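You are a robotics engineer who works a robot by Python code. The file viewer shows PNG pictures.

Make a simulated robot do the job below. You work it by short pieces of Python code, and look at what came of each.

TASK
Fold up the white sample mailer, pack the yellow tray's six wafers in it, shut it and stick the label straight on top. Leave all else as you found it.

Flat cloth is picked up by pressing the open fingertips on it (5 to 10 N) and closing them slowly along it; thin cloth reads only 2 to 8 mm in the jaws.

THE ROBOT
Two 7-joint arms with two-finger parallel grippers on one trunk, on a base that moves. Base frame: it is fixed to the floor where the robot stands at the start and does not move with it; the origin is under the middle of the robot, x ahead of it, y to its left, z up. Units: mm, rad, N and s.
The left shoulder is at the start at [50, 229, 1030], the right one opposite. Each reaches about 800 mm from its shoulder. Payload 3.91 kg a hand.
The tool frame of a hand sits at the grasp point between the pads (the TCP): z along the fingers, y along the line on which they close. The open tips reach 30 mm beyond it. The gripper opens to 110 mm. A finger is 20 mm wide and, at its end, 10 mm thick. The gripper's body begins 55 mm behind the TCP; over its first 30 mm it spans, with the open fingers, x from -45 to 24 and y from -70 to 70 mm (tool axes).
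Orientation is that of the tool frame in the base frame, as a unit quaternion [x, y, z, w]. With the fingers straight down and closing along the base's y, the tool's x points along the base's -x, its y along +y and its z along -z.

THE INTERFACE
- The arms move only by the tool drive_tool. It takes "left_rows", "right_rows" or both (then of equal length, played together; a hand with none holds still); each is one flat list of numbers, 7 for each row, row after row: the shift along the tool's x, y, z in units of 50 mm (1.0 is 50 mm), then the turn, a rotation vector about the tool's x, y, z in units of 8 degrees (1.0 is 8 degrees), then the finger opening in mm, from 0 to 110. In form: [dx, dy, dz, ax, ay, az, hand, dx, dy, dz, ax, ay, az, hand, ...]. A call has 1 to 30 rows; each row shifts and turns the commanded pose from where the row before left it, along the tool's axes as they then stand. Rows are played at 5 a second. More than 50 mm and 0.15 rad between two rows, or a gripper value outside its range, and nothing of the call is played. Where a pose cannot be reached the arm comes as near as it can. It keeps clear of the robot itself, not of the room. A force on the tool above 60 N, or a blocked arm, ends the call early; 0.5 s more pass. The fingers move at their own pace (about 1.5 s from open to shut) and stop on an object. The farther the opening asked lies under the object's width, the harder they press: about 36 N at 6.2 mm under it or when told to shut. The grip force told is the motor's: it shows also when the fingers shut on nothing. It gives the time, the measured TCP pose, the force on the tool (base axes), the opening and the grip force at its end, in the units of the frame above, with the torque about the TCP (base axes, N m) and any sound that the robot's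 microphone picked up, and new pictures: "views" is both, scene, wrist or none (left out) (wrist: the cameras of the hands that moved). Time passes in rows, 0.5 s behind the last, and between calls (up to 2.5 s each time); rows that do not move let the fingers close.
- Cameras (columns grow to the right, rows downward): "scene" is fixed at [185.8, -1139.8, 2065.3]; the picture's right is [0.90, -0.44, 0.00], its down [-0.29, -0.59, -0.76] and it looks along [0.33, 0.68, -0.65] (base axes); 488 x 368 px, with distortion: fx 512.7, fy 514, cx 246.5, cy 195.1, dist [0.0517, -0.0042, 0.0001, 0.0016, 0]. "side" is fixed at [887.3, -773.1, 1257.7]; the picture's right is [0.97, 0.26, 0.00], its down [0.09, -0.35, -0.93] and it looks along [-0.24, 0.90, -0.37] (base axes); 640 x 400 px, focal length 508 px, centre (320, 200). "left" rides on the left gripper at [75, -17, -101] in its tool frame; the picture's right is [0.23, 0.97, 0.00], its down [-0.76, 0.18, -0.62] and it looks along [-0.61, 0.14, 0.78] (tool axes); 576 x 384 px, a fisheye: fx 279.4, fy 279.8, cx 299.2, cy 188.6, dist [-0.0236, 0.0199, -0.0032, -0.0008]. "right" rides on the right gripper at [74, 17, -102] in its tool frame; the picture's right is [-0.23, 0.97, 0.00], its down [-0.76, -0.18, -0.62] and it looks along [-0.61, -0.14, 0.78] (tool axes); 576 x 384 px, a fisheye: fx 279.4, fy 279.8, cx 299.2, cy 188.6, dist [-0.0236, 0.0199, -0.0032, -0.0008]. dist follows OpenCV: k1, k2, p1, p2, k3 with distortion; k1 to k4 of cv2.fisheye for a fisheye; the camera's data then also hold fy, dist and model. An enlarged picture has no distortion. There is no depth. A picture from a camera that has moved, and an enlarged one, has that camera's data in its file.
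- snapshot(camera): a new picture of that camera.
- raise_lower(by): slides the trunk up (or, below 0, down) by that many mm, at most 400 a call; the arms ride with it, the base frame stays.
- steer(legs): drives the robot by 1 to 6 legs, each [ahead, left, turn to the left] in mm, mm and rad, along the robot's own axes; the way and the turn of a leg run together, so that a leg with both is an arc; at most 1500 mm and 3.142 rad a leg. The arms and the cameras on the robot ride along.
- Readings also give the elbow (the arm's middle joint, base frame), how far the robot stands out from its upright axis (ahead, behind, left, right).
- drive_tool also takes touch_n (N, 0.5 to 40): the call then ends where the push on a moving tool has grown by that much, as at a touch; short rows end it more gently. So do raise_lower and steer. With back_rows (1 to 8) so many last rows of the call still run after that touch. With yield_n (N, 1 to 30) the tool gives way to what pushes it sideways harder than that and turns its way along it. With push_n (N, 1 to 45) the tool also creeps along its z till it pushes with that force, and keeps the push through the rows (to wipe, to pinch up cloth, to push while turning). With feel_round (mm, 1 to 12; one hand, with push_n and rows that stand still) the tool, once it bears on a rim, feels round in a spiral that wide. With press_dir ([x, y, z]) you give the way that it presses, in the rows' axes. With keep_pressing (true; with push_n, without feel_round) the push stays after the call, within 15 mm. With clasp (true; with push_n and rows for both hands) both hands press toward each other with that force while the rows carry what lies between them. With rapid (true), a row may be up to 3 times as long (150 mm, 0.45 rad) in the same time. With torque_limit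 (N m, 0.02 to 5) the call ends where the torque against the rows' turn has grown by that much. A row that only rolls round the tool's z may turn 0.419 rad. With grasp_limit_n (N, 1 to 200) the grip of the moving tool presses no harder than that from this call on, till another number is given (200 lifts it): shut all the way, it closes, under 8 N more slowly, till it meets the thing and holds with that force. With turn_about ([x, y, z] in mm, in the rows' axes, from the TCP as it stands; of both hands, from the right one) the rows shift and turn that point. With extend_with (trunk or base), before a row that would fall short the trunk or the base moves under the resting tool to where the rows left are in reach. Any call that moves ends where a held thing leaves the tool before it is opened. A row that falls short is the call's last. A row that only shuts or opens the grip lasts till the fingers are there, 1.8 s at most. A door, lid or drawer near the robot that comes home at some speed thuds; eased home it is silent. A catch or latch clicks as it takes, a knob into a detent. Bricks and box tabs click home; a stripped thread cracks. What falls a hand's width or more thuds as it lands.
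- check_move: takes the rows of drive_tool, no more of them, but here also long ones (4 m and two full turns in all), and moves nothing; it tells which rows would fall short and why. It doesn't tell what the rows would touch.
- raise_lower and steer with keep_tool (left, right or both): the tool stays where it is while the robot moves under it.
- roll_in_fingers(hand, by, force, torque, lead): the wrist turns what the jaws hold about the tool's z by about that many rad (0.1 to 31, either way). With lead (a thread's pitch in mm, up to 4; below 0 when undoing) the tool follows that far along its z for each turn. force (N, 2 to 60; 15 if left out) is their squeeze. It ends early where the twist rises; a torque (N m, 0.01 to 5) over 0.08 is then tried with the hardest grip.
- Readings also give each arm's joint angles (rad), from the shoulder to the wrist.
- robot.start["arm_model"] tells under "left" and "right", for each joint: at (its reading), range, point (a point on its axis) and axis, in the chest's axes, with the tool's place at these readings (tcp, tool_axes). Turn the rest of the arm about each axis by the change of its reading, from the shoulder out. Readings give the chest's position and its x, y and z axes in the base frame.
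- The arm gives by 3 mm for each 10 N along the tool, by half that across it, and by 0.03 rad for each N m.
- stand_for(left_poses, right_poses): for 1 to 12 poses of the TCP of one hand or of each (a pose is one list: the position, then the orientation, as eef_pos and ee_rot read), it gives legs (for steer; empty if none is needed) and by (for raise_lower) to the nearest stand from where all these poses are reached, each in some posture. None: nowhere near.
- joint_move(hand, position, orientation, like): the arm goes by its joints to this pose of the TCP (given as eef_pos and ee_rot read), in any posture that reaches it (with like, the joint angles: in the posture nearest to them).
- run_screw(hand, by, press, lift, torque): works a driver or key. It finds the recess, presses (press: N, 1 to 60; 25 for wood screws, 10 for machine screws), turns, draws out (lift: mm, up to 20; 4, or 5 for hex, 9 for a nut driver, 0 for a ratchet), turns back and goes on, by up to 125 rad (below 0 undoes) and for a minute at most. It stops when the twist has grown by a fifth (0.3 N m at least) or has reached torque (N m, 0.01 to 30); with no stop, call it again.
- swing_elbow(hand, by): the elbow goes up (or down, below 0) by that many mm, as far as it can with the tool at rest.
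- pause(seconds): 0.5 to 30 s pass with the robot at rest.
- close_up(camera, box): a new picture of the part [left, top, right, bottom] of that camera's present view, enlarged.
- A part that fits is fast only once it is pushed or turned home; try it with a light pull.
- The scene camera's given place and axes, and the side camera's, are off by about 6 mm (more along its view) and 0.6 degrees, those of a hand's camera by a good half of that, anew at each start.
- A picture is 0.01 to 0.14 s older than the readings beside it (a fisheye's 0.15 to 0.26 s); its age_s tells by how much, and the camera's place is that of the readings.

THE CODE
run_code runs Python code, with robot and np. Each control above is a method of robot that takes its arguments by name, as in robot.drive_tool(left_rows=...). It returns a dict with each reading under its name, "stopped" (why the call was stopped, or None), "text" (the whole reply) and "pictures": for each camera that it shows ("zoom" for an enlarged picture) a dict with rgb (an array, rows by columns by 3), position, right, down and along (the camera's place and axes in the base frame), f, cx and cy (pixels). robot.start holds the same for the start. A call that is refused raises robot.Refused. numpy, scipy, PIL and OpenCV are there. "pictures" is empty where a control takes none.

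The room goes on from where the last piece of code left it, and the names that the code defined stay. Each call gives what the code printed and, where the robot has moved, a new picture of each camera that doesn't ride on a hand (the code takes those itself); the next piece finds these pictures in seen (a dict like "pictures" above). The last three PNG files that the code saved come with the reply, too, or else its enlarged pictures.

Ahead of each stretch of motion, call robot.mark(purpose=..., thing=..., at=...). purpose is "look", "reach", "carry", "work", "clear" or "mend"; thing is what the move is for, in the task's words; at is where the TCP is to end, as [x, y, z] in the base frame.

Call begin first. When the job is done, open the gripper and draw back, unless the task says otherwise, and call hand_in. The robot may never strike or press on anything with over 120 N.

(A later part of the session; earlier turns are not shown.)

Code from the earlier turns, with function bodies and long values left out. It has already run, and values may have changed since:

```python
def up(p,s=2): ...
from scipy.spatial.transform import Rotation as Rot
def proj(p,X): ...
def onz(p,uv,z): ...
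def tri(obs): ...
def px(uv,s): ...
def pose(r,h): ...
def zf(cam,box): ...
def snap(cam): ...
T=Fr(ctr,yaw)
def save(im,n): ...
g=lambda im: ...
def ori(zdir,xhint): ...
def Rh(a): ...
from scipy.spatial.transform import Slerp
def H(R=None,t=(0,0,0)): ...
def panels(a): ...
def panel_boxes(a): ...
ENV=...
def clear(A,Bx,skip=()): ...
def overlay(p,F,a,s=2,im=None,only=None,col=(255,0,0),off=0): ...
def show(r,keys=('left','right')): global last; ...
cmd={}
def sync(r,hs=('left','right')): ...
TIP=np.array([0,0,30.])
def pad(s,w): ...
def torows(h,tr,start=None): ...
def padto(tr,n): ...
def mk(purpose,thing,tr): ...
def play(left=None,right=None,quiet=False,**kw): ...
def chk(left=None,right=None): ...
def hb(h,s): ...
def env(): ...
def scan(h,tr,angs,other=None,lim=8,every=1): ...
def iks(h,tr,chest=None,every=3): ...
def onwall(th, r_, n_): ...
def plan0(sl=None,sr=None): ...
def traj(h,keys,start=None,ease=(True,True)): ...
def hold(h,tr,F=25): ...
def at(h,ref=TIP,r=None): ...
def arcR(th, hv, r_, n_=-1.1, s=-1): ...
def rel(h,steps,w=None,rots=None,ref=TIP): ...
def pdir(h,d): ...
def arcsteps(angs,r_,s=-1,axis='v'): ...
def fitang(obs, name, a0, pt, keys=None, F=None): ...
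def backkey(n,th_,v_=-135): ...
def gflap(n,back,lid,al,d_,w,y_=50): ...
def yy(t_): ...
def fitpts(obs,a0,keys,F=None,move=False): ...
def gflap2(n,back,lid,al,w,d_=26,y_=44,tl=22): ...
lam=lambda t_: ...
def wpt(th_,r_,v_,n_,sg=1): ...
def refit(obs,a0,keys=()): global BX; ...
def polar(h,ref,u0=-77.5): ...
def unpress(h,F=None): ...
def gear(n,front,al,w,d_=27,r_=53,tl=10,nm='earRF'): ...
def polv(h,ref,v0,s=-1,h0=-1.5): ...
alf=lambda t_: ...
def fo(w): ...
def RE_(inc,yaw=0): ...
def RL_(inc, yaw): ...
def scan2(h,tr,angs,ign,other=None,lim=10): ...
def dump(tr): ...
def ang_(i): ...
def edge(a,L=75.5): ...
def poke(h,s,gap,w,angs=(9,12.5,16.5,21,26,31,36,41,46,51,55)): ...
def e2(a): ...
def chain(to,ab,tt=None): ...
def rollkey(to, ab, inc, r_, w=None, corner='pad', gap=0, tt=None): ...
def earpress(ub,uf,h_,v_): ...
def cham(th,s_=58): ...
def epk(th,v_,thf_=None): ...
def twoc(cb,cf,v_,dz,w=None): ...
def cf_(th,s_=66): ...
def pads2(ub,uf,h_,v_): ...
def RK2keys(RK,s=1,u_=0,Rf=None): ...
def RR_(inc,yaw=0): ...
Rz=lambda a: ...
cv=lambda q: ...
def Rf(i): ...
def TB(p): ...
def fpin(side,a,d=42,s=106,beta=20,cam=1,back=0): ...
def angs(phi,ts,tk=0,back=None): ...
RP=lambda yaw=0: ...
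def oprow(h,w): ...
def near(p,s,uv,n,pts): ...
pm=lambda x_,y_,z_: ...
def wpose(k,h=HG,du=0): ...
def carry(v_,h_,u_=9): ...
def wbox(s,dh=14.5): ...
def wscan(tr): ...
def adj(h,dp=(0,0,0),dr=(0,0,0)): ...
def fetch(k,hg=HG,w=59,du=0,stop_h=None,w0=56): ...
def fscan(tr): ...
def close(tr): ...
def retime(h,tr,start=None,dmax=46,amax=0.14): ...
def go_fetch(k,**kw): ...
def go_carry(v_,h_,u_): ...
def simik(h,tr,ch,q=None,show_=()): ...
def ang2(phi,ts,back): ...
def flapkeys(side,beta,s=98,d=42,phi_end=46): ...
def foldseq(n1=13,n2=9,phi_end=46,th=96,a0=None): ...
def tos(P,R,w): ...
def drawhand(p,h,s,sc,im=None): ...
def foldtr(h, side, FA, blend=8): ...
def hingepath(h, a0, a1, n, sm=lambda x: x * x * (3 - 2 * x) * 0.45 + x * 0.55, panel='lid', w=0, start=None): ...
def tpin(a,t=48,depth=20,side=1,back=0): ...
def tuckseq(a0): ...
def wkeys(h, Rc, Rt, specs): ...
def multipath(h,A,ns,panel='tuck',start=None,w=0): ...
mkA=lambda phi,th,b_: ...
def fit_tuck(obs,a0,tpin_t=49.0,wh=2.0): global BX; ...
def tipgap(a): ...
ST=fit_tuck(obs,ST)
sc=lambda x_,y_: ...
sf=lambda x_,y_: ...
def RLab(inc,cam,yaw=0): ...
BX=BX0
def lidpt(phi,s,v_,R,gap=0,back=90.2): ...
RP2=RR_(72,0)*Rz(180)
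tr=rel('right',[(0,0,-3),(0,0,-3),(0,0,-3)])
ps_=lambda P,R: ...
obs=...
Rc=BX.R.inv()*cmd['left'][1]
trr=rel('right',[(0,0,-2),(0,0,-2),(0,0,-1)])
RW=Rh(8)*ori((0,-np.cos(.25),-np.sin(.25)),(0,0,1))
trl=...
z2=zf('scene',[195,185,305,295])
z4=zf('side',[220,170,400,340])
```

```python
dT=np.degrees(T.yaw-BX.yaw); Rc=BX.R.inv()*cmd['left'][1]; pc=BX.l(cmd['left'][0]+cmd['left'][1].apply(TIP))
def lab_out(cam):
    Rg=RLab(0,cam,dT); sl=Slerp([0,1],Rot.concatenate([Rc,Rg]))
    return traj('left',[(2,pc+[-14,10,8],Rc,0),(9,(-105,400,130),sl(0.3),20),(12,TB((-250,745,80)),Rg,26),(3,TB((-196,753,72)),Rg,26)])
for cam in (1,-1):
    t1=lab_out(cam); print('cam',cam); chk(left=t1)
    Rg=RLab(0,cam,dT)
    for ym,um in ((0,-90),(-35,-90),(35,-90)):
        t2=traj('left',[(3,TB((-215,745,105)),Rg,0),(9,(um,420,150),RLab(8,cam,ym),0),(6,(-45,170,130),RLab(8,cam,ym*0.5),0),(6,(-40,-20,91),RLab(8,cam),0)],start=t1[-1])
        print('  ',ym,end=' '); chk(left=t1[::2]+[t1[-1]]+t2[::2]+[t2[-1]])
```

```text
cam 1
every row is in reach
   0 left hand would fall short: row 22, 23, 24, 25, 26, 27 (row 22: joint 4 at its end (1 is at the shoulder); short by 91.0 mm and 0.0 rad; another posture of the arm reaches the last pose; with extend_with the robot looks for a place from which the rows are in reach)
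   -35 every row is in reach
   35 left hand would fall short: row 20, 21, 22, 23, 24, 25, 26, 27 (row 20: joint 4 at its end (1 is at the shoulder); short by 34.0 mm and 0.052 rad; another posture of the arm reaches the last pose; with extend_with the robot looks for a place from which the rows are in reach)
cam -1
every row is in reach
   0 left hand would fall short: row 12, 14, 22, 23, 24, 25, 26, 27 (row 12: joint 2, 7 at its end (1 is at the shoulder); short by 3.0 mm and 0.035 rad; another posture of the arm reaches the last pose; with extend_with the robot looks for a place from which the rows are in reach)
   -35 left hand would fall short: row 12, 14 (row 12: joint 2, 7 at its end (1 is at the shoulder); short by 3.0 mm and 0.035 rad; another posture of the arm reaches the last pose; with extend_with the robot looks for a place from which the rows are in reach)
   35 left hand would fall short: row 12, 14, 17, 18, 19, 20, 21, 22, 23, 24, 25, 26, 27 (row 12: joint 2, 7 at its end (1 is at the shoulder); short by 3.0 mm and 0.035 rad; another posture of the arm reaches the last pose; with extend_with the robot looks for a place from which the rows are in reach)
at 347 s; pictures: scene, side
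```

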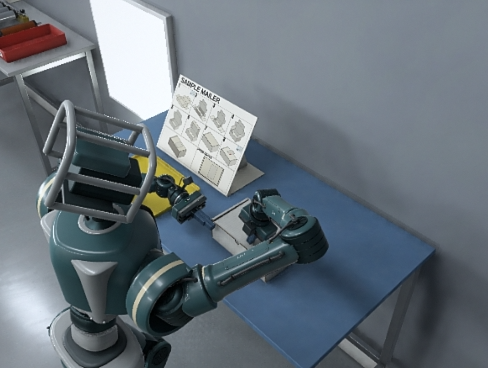

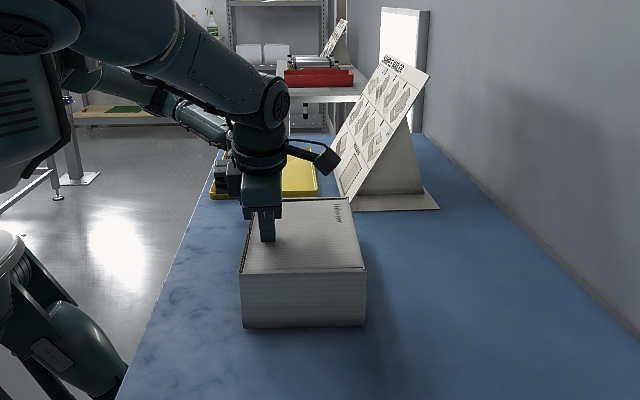

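```python
ENV+= [('disp',np.array([-130,750,34.]),np.eye(3),np.array([62,58,38.])),('label',np.array([-157,753,72.]),np.eye(3),np.array([57,40,1.]))]
ST.update(front=88,lid=90,back=90.3)
Rg=RLab(0,1,dT); sl=Slerp([0,1],Rot.concatenate([Rc,Rg]))
trl=retime('left',traj('left',[(2,pc+[-16,10,8],Rc,0),(7,(-112,380,125),sl(0.28),12),(7,TB((-215,640,108)),sl(0.78),26),(5,TB((-240,753,73)),Rg,26)]))
pr_=BX.l(cmd['right'][0]+cmd['right'][1].apply(TIP)); RW2=RR_(78,0)*Rz(180)
trr=traj('right',[(3,pr_+[0,-2,22],RP2,0),(6,(42,-38,150),RW2,0)])
scan('left',trl,ST,other=trr,lim=15); chk(left=trl,right=trr); torows('left',trl); print(len(trl))
t1=trl+traj('left',[(3,TB((-196,753,72)),Rg,26)],start=trl[-1])
t2=traj('left',[(3,TB((-215,745,105)),Rg,0),(9,(-90,420,150),RLab(8,1,-35),0),(6,(-45,170,130),RLab(8,1,-17),0),(6,(-40,-20,91),RLab(8,1),0),(2,(-66,-20,94),RLab(8,1),20),(4,(-90,60,130),RLab(8,1,-15),20)],start=t1[-1])
chk(left=t1[::3]+[t1[-1]]+t2[::2]+[t2[-1]],right=trr)
```

```text
0 [(0.9, 'f-', 'front'), (4.7, 'f-', 'earLF'), (6.3, 'f-', 'outL'), (7.3, 'f-', 'tuck'), (8.7, 'f-', 'lid')]
1 [(9.1, 'f-', 'front'), (11.8, 'f-', 'earLF'), (13.4, 'f-', 'outL')]
2 [(11.1, 'f-', 'front'), (12.8, 'f-', 'earLF'), (13.8, 'f-', 'outL')]
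18 [(10.1, 'f-', 'label')]
every row is in reach
22
every row is in reach
at 347 s; pictures: scene, side
```

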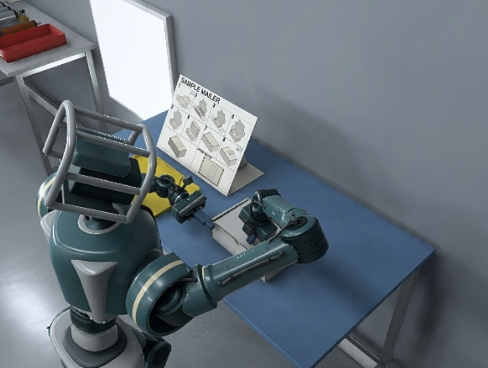

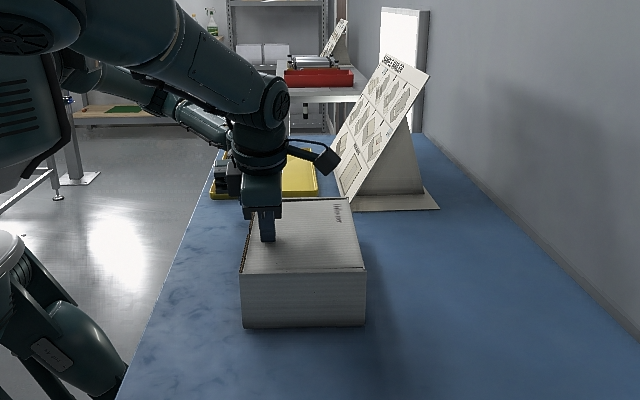

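```python
trl=retime('left',traj('left',[(2,pc+[-16,10,8],Rc,0),(7,(-114,380,125),sl(0.28),12),(7,TB((-224,640,108)),sl(0.78),26),(5,TB((-243,753,73)),Rg,26)]))
mk('reach','label',trl); r=play(left=trl,right=trr)
pl=snap('left'); pr=snap('right'); z4=zf('side',[220,170,400,340]); zs=zf('side',[185,95,285,160])
save(np.hstack([up(pl,1.4),up(pr,1.4)]),'a.png'); save(up(z4,2),'b.png'); save(up(zs,2),'c.png')
```

```text
t 352.1 stopped: None
left tip [-269.9  742.8   72.5] z [1.0, 0.02, -0.0] x [-0.02, 1.0, -0.0] F [-0.4 -1.1 -0.6] w 26.0 0.2 elb [-427.   574.3  312.4] q [-0.04, 1.67, -1.68, 1.11, 1.65, 1.71, -1.0]
right tip [ 39.  -36.8 149.6] z [-0.0, 0.21, -0.98] x [1.0, -0.0, -0.0] F [ 0.  -0.3 -0.5] w 0.0 27.8 elb [-160.2 -292.8  422.1] q [2.03, 0.37, -2.09, 1.4, -0.93, 1.18, 0.83]
["left joints allow a turn about the tool's z of: [1.92, -4.014]", "right joints allow a turn about the tool's z of: [2.443, -3.84]"]
   left meas-cmd [-2.4 -3.6  0.2] [-0.2  0.1 -0.1] tq [0.0, 0.0, 0.01]
   right meas-cmd [-2.9  1.1 -0.4] [ 0.2  0.2 -0.2] tq [-0.03, -0.0, 0.01]
at 352 s; pictures: scene, side, a.png, b.png, c.png
```

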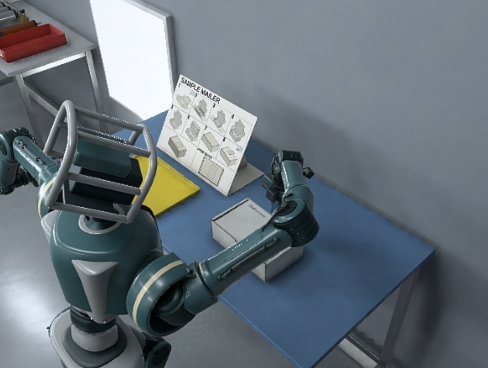

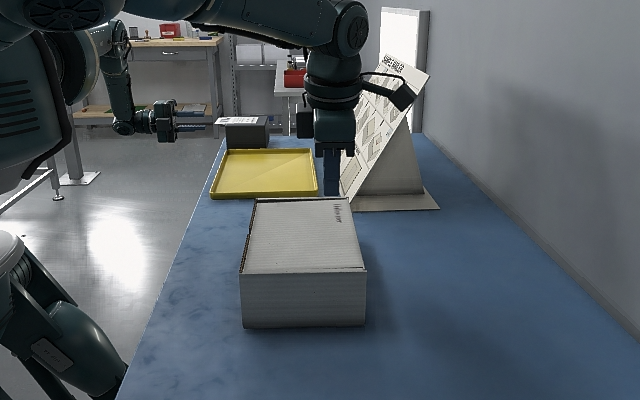

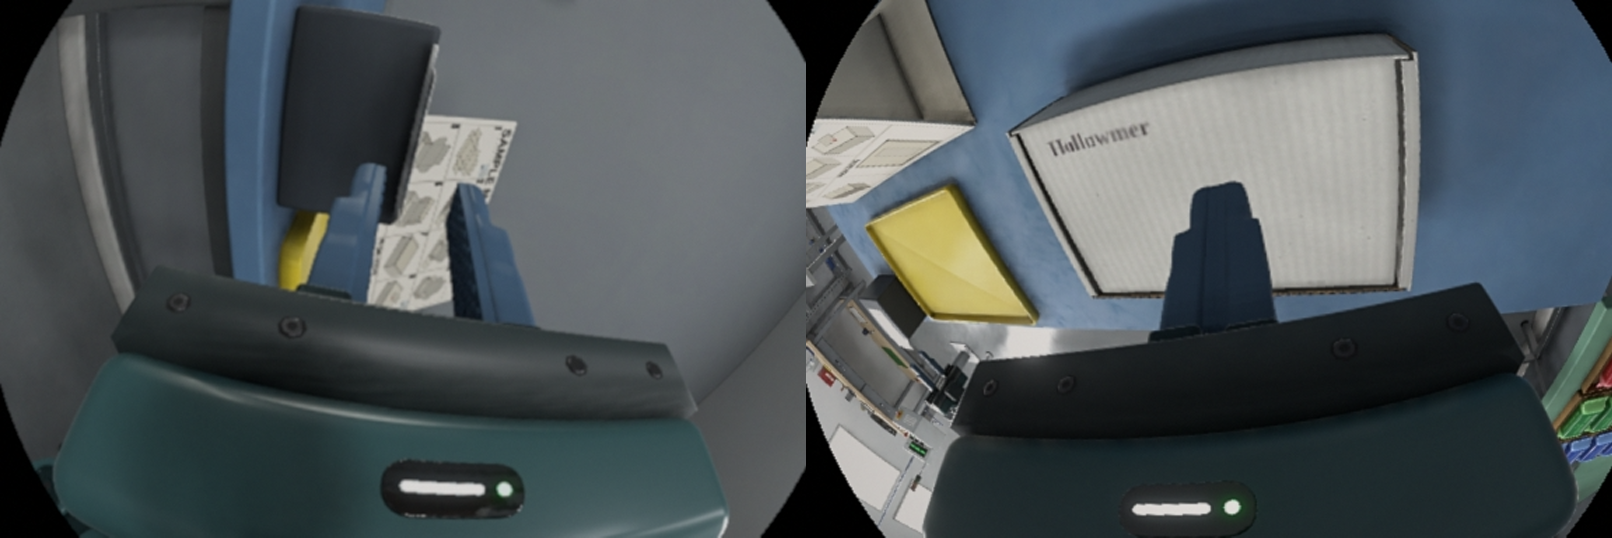

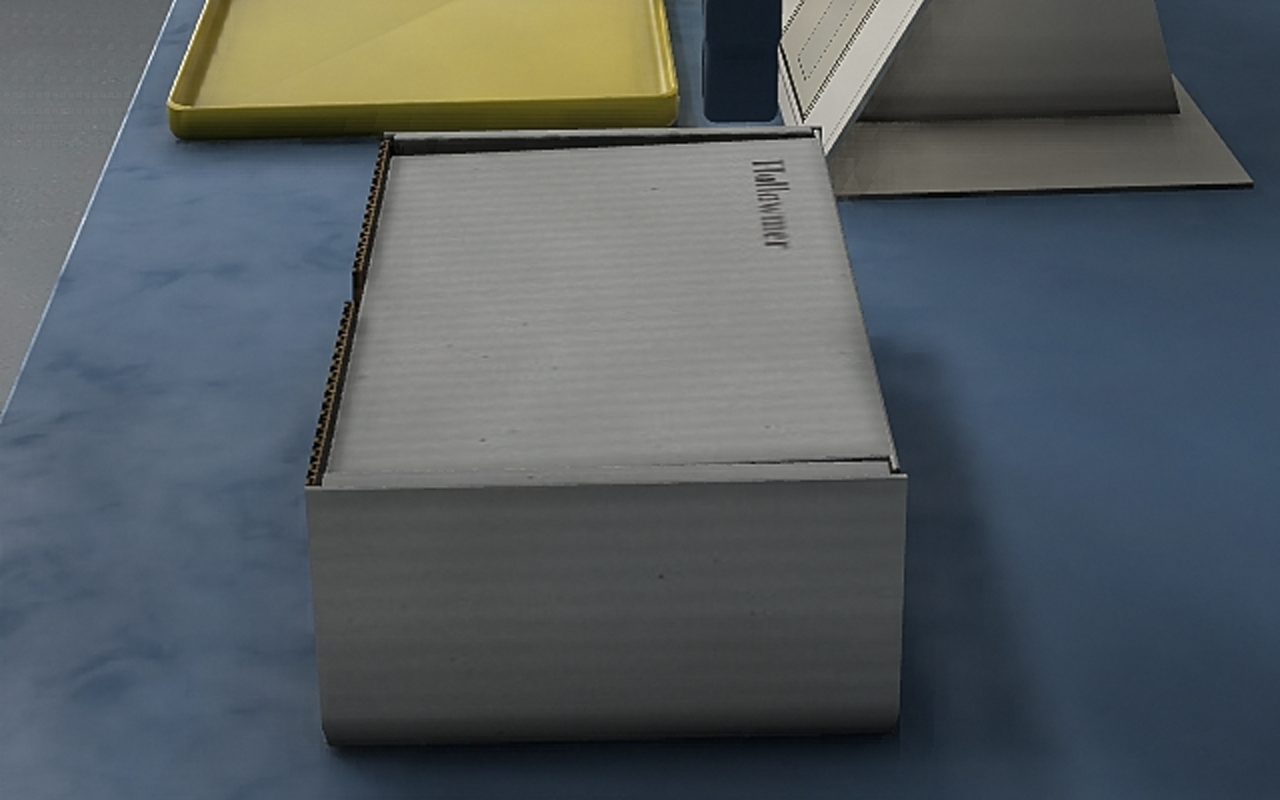

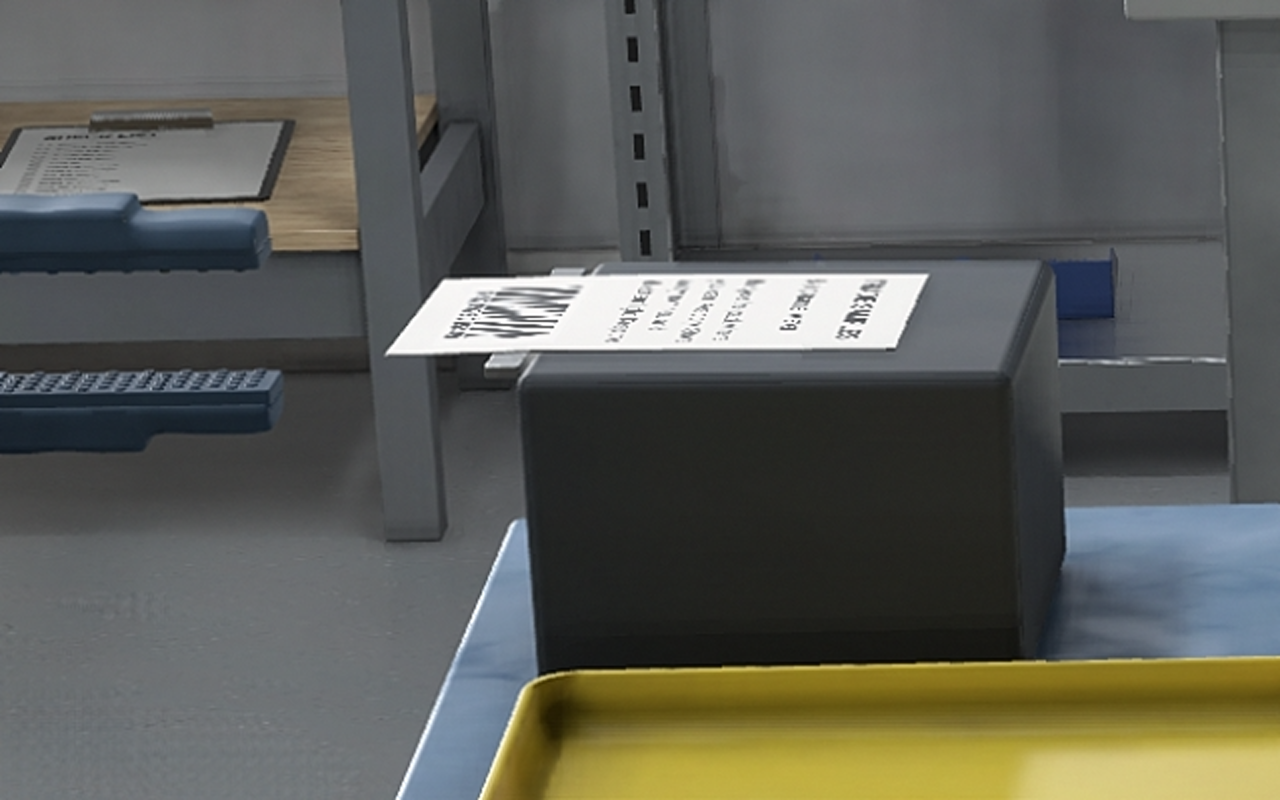

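```python
zl=zf('left',[220,10,360,190]); save(g(up(zl,2)),'a.png'); print(zl['rgb'].shape)
zr=zf('right',[20,170,130,280]); save(up(zr,1.6),'b.png')
print(T.l(pose(last,'left')[0]+pose(last,'left')[1].apply(TIP)))
zsc=zf('scene',[40,110,120,190]); save(up(zsc,2),'c.png')
```

```text
(576, 576, 3)
[-245.5  749.4   73.1]
at 352 s; pictures: a.png, b.png, c.png
```

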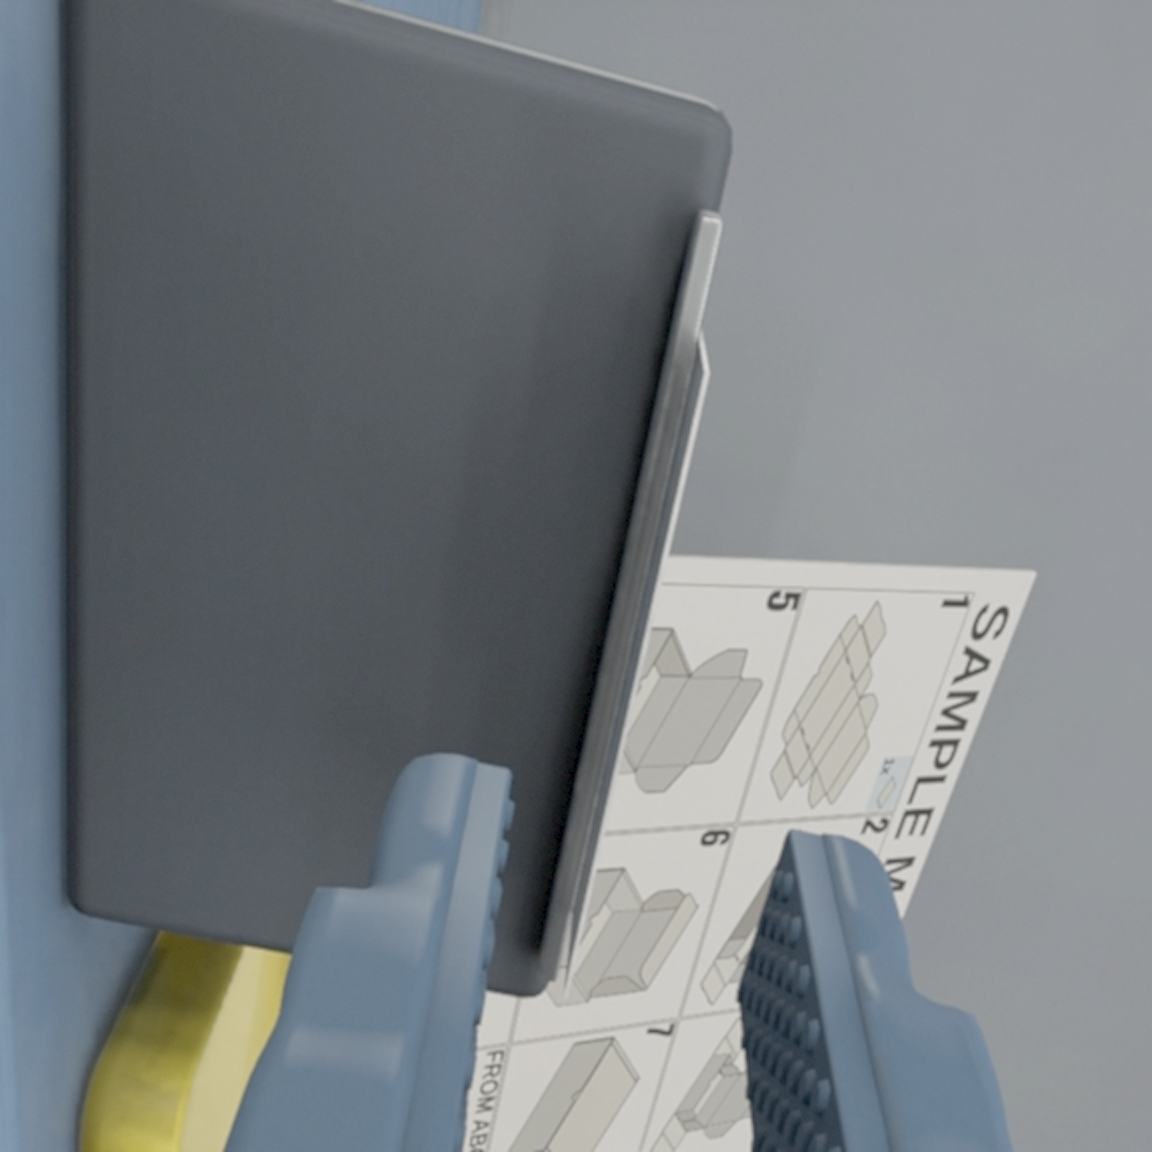

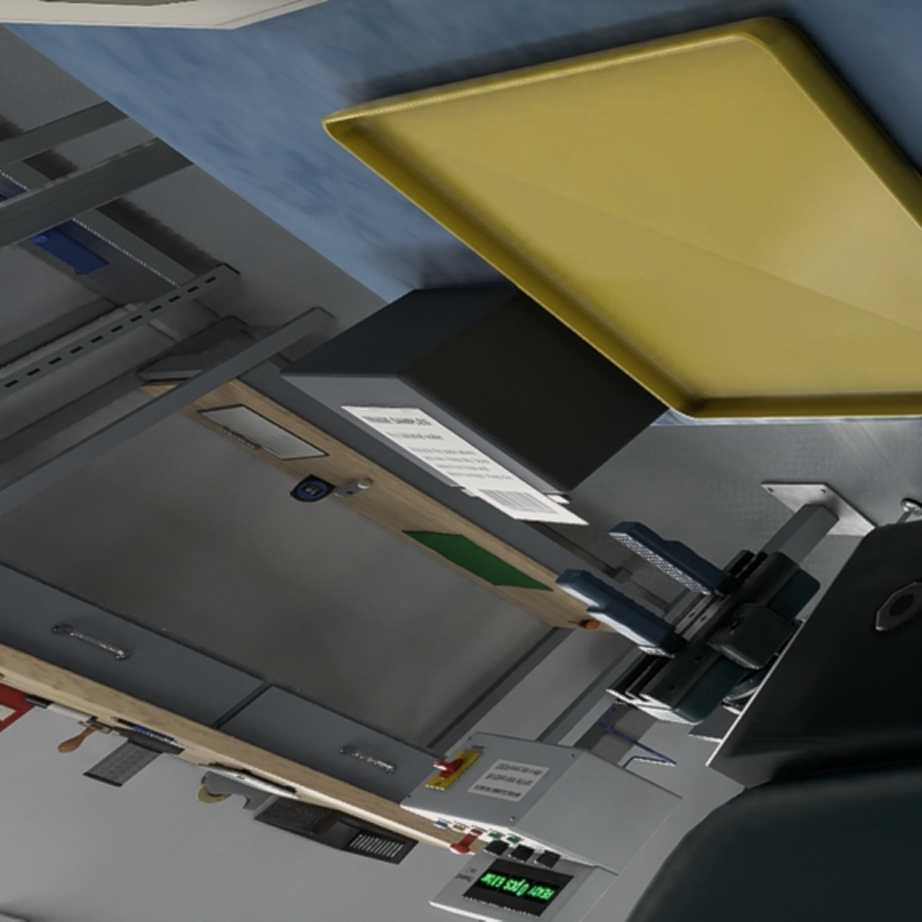

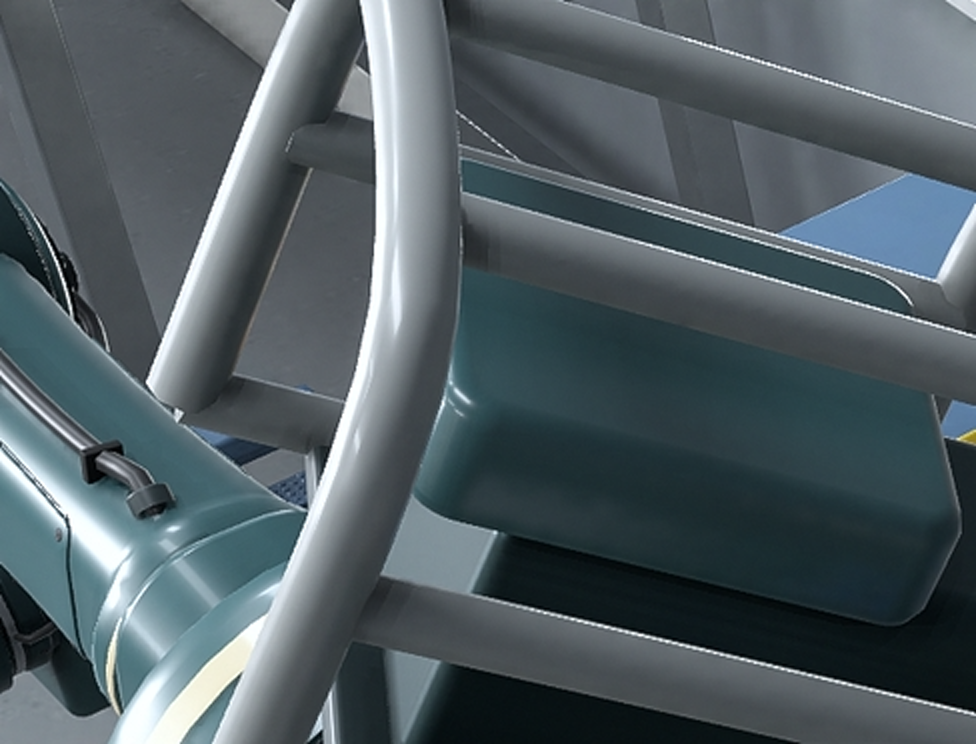

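```python
p,R=pose(last,'left'); ft=[p+R.apply([sx*10,-13,30]) for sx in(1,-1)]+[p+R.apply([sx*10,13,30]) for sx in(1,-1)]
print((proj(zs,ft)+.5)*2-.5); print((proj(zl,ft)+.5)*2-.5)
LC={}
for nm,o in (('NL',[(zl,px((707,375),2)),(zs,px((441,279),2))]),('NR',[(zl,px((566,992),2)),(zs,px((386,355),2))]),('lipL',[(zl,px((719,217),2)),(zs,px((553,268),2))]),('lipR',[(zl,px((556,980),2)),(zs,px((486,366),2))])):
    X,e=tri(o); LC[nm]=T.l(X); print(nm,T.l(X),e)
for nm,a_,b_ in (('NL',(441,279),(517,519)),('NR',(386,355),(589,525)),('FL',(930,274),(341,406)),('FR',(897,349),(417,408))):
    X,e=tri([(zs,px(a_,2)),(zr,px(b_,1.6))]); print(nm,'side+right',T.l(X),e)
for hh in (71,72,73): print(hh,np.round(T.l(onz(zs,px(np.array([(386,355),(441,279),(930,274),(897,349)]),2),T.o[2]+hh))[:,:2],1).tolist())
```

```text
[[284.  367.7]
 [270.6 387.7]
 [274.6 256. ]
 [261.  274.6]]
[[ 517.1  786.8]
 [ 483.7  962.2]
 [ 778.   842.1]
 [ 725.4 1009.3]]
NL [-212.7  792.4   72.2] [0.8, 0.8]
NR [-215.8  719.    71.8] [0.1, 0.1]
lipL [-187.8  803.4   71.7] [1.1, 1.1]
lipR [-192.   705.7   72. ] [0.2, 0.2]
NL side+right [-211.9  787.    73.6] [0.5, 0.5]
NR side+right [-215.   713.7   73.2] [0.0, 0.0]
FL side+right [-97.7 783.2  73.8] [0.4, 0.4]
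FR side+right [-101.2  710.4   73.1] [0.3, 0.3]
71 [[-216.5, 723.3], [-214.0, 801.5], [-98.7, 798.3], [-102.0, 720.7]]
72 [[-215.8, 718.9], [-213.4, 796.9], [-98.4, 793.7], [-101.6, 716.3]]
73 [[-215.1, 714.6], [-212.7, 792.3], [-98.1, 789.1], [-101.3, 712.0]]
at 352 s; pictures: none, as the robot has not moved
```

```python
adj('left',(-2.2,-3.2,0.2))
Rg=RLab(0,1,dT-2.0); PG=TB((-196.5,755.0,72.8))
tr=traj('left',[(2,PG+[-28,0,0],Rg,24),(4,PG,Rg,18)])
mk('reach','label',tr); r=play(left=tr); print(T.l(pose(last,'left')[0]+pose(last,'left')[1].apply(TIP)))
zl=zf('left',[220,60,360,200]); zs=zf('side',[195,100,275,150]); save(g(up(zl,1.8)),'a.png'); save(up(zs,2),'c.png')
```

```text
t 353.5 stopped: None
left tip [-221.   751.3   70.6] z [1.0, -0.02, -0.0] x [0.02, 1.0, -0.01] F [ 1.3  1.  -0.1] w 18.3 0.0 elb [-423.   569.8  304.4] q [0.02, 1.65, -1.56, 1.02, 1.53, 1.56, -0.94]
["left joints allow a turn about the tool's z of: [1.92, -3.84]"]
   left meas-cmd [ 0.1  2.1 -1.5] [-0.4  0.1 -0.1] tq [0.01, 0.03, -0.02]
[-196.4  757.    71.2]
at 354 s; pictures: scene, side, a.png, c.png
```

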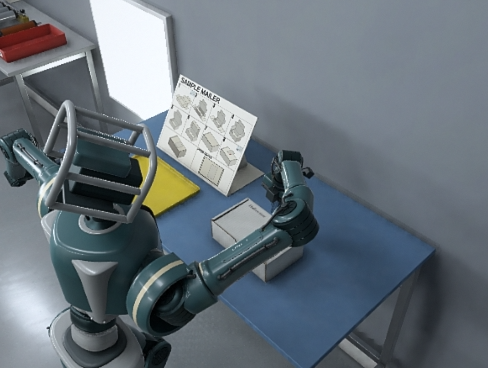

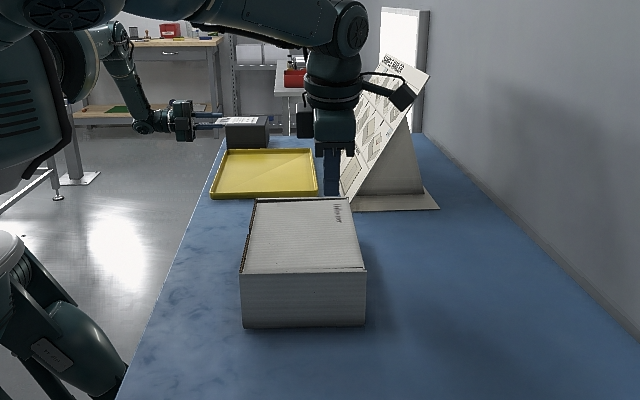

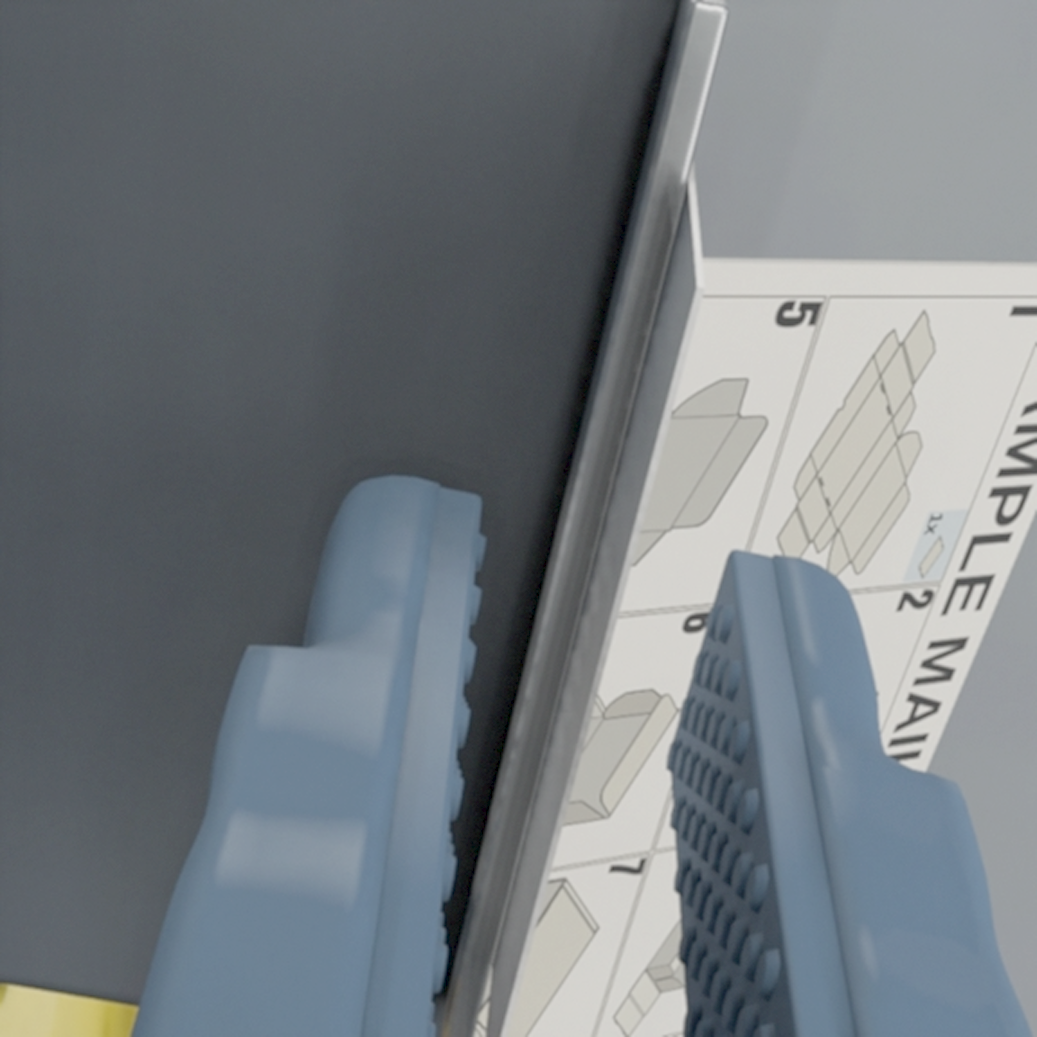

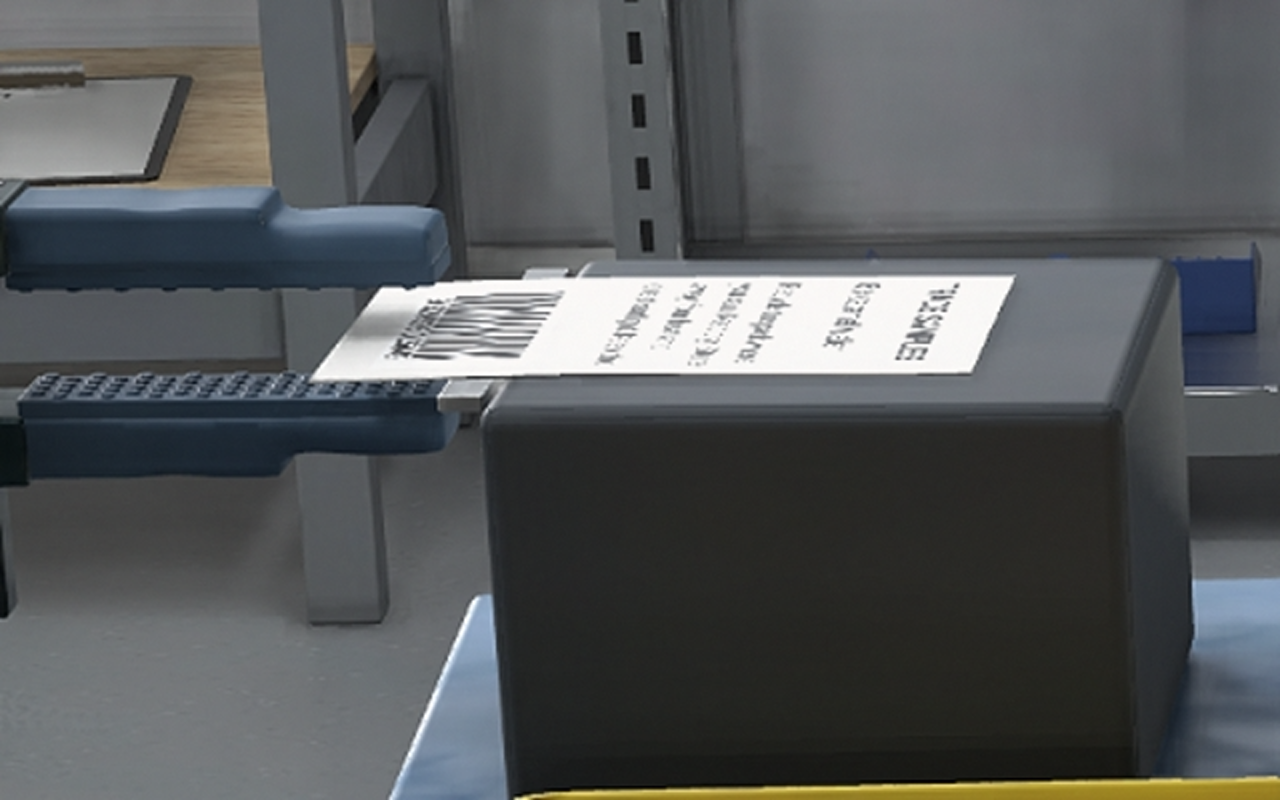

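```python
tr=rel('left',[(0,-1.2,1.4)],w=10); tr=close(tr)
mk('reach','label',tr); r=play(left=tr,grasp_limit_n=20); print(T.l(pose(last,'left')[0]+pose(last,'left')[1].apply(TIP)))
G_pick=pose(last,'left')
zs=zf('side',[195,100,275,150]); save(up(zs,2),'b.png')
tr=rel('left',[(-1,0,2.5),(-3,0,4),(-4,-1,5),(-4,-2,5)])
robot.mark(purpose='carry',thing='label',at=[round(float(v_)) for v_ in tos(np.array([-40,-20,91.]),RLab(8,1),0)[0]]); r=play(left=tr,touch_n=10)
zl=zf('left',[220,0,400,200]); zs=zf('side',[185,90,275,150]); save(g(up(zl,1.6)),'a.png'); save(up(zs,2),'c.png')
```

```text
t 354.5 stopped: None
left tip [-221.   750.6   73.4] z [1.0, -0.02, -0.0] x [0.02, 1.0, -0.0] F [ 0.  -0.6 -0.5] w 0.4 36.1 elb [-423.   574.2  308.8] q [0.02, 1.66, -1.56, 1.03, 1.53, 1.56, -0.95]
["left joints allow a turn about the tool's z of: [1.92, -3.84]"]
   left meas-cmd [ 0.1  2.5 -0.1] [-0.2  0.1 -0.2] tq [0.06, 0.03, -0.04]
[-196.4  756.2   74. ]
t 355.8 stopped: None
left tip [-233.4  747.7   89.6] z [1.0, -0.01, -0.0] x [0.01, 1.0, -0.01] F [0.6 0.1 0.3] w 0.3 36.2 elb [-426.5  576.3  325.9] q [0.01, 1.71, -1.59, 1.1, 1.55, 1.6, -0.96]
["left joints allow a turn about the tool's z of: [1.92, -3.84]"]
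   left meas-cmd [-0.4  2.5 -0.4] [-0.4  0.2 -0. ] tq [0.01, 0.03, -0.03]
at 356 s; pictures: scene, side, b.png, a.png, c.png
```

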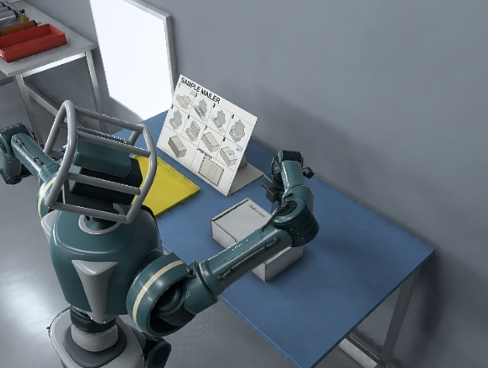

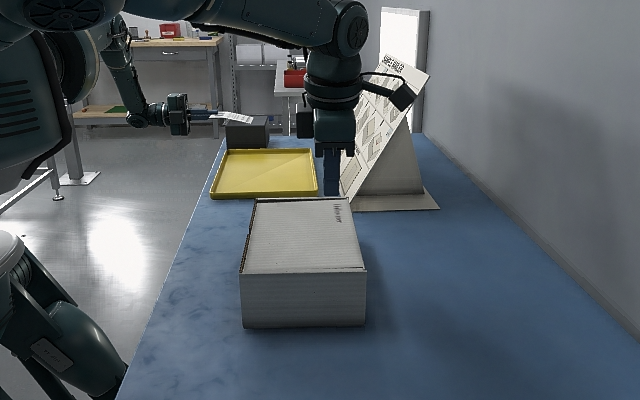

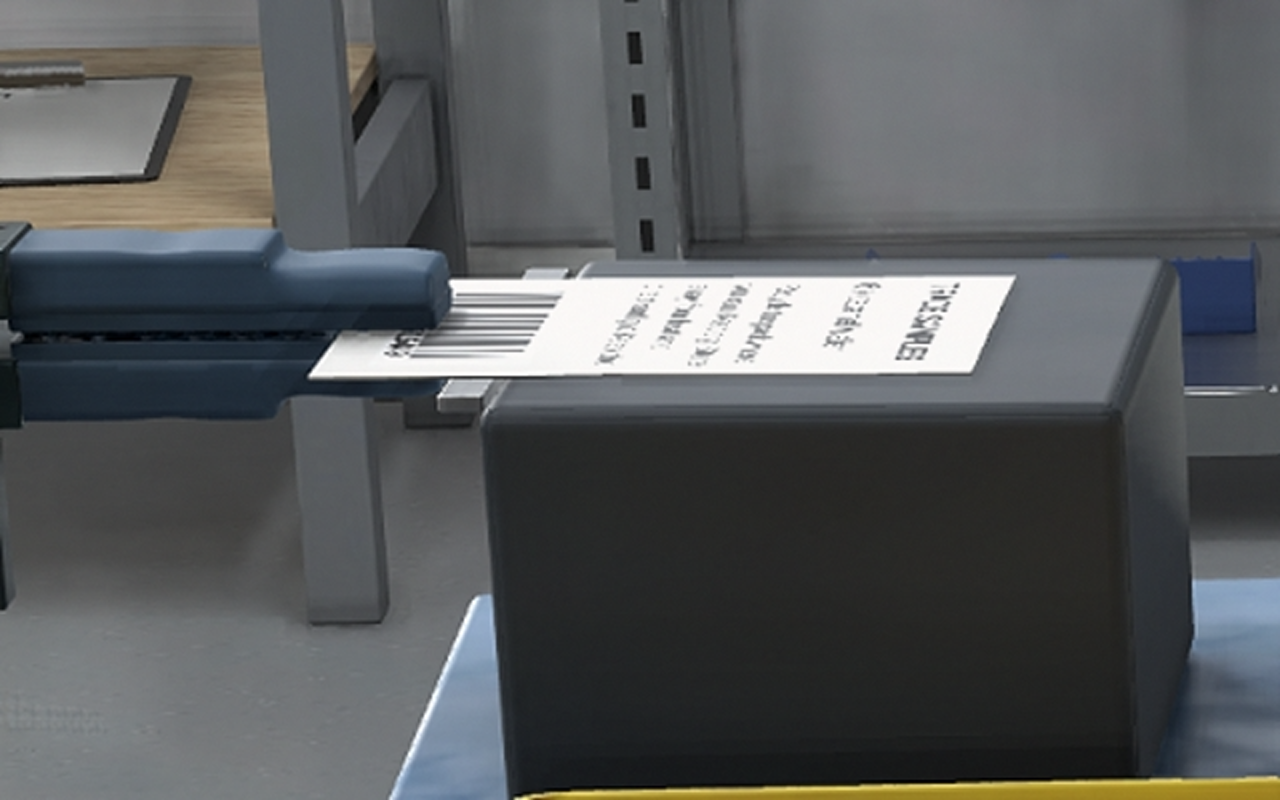

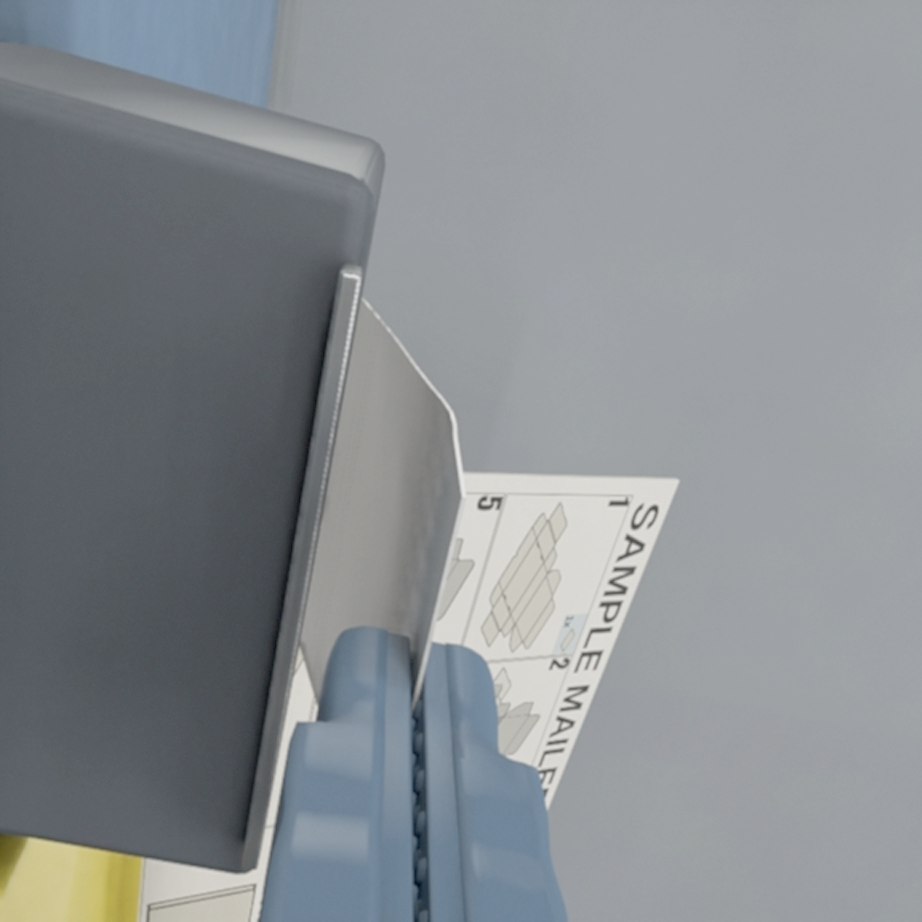

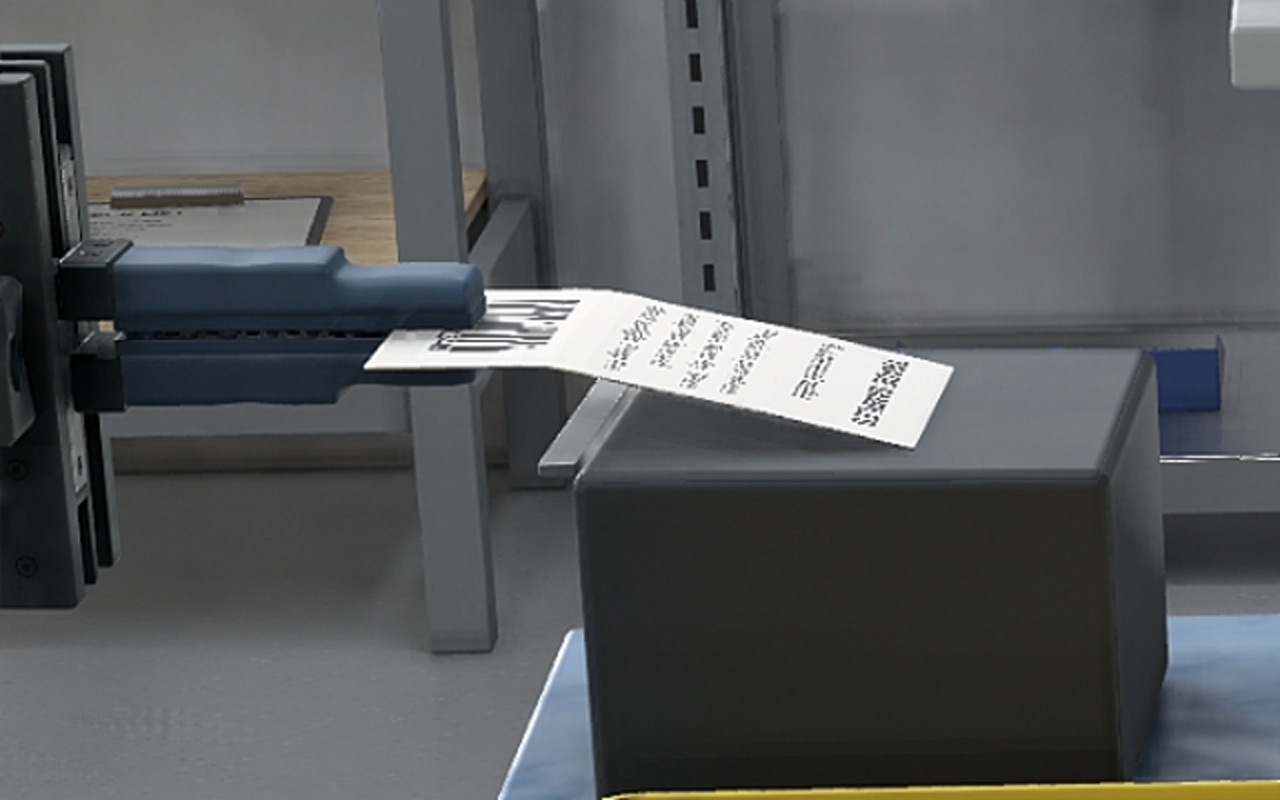

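```python
adj('left',(-0.2,1.5,-0.2))
Rc=BX.R.inv()*cmd['left'][1]; pc=BX.l(cmd['left'][0]+cmd['left'][1].apply(TIP))
full=retime('left',traj('left',[(3,pc+[-6,-6,52],Rc,0),(10,(-100,430,165),RLab(4,1,-36),0),(6,(-62,180,160),RLab(4,1,-18),0),(7,(-60,-20,140),RLab(4,1),0)]))
chk(left=full); print(len(full))
r=play(left=full[:4])
zs=zf('side',[185,75,285,150]); save(up(zs,2),'c.png')
```

```text
left hand would fall short: row 18, 19, 20, 21, 22, 23, 24, 25, 26 (row 18: joint 4 at its end (1 is at the shoulder); short by 35.0 mm and 0.035 rad; another posture of the arm reaches the last pose; with extend_with the robot looks for a place from which the rows are in reach)
26
t 357.7 stopped: None
left tip [-234.7  733.6  146.3] z [1.0, -0.07, -0.01] x [0.07, 1.0, -0.0] F [-0.6  0.2 -0.5] w 0.3 36.3 elb [-425.5  566.5  376.9] q [-0.0, 1.88, -1.59, 1.24, 1.5, 1.63, -0.92]
["left joints allow a turn about the tool's z of: [2.094, -3.84]"]
   left meas-cmd [1.4 1.  0.1] [-0.2  0.4  0.1] tq [-0.02, 0.05, -0.02]
at 358 s; pictures: scene, side, c.png
```

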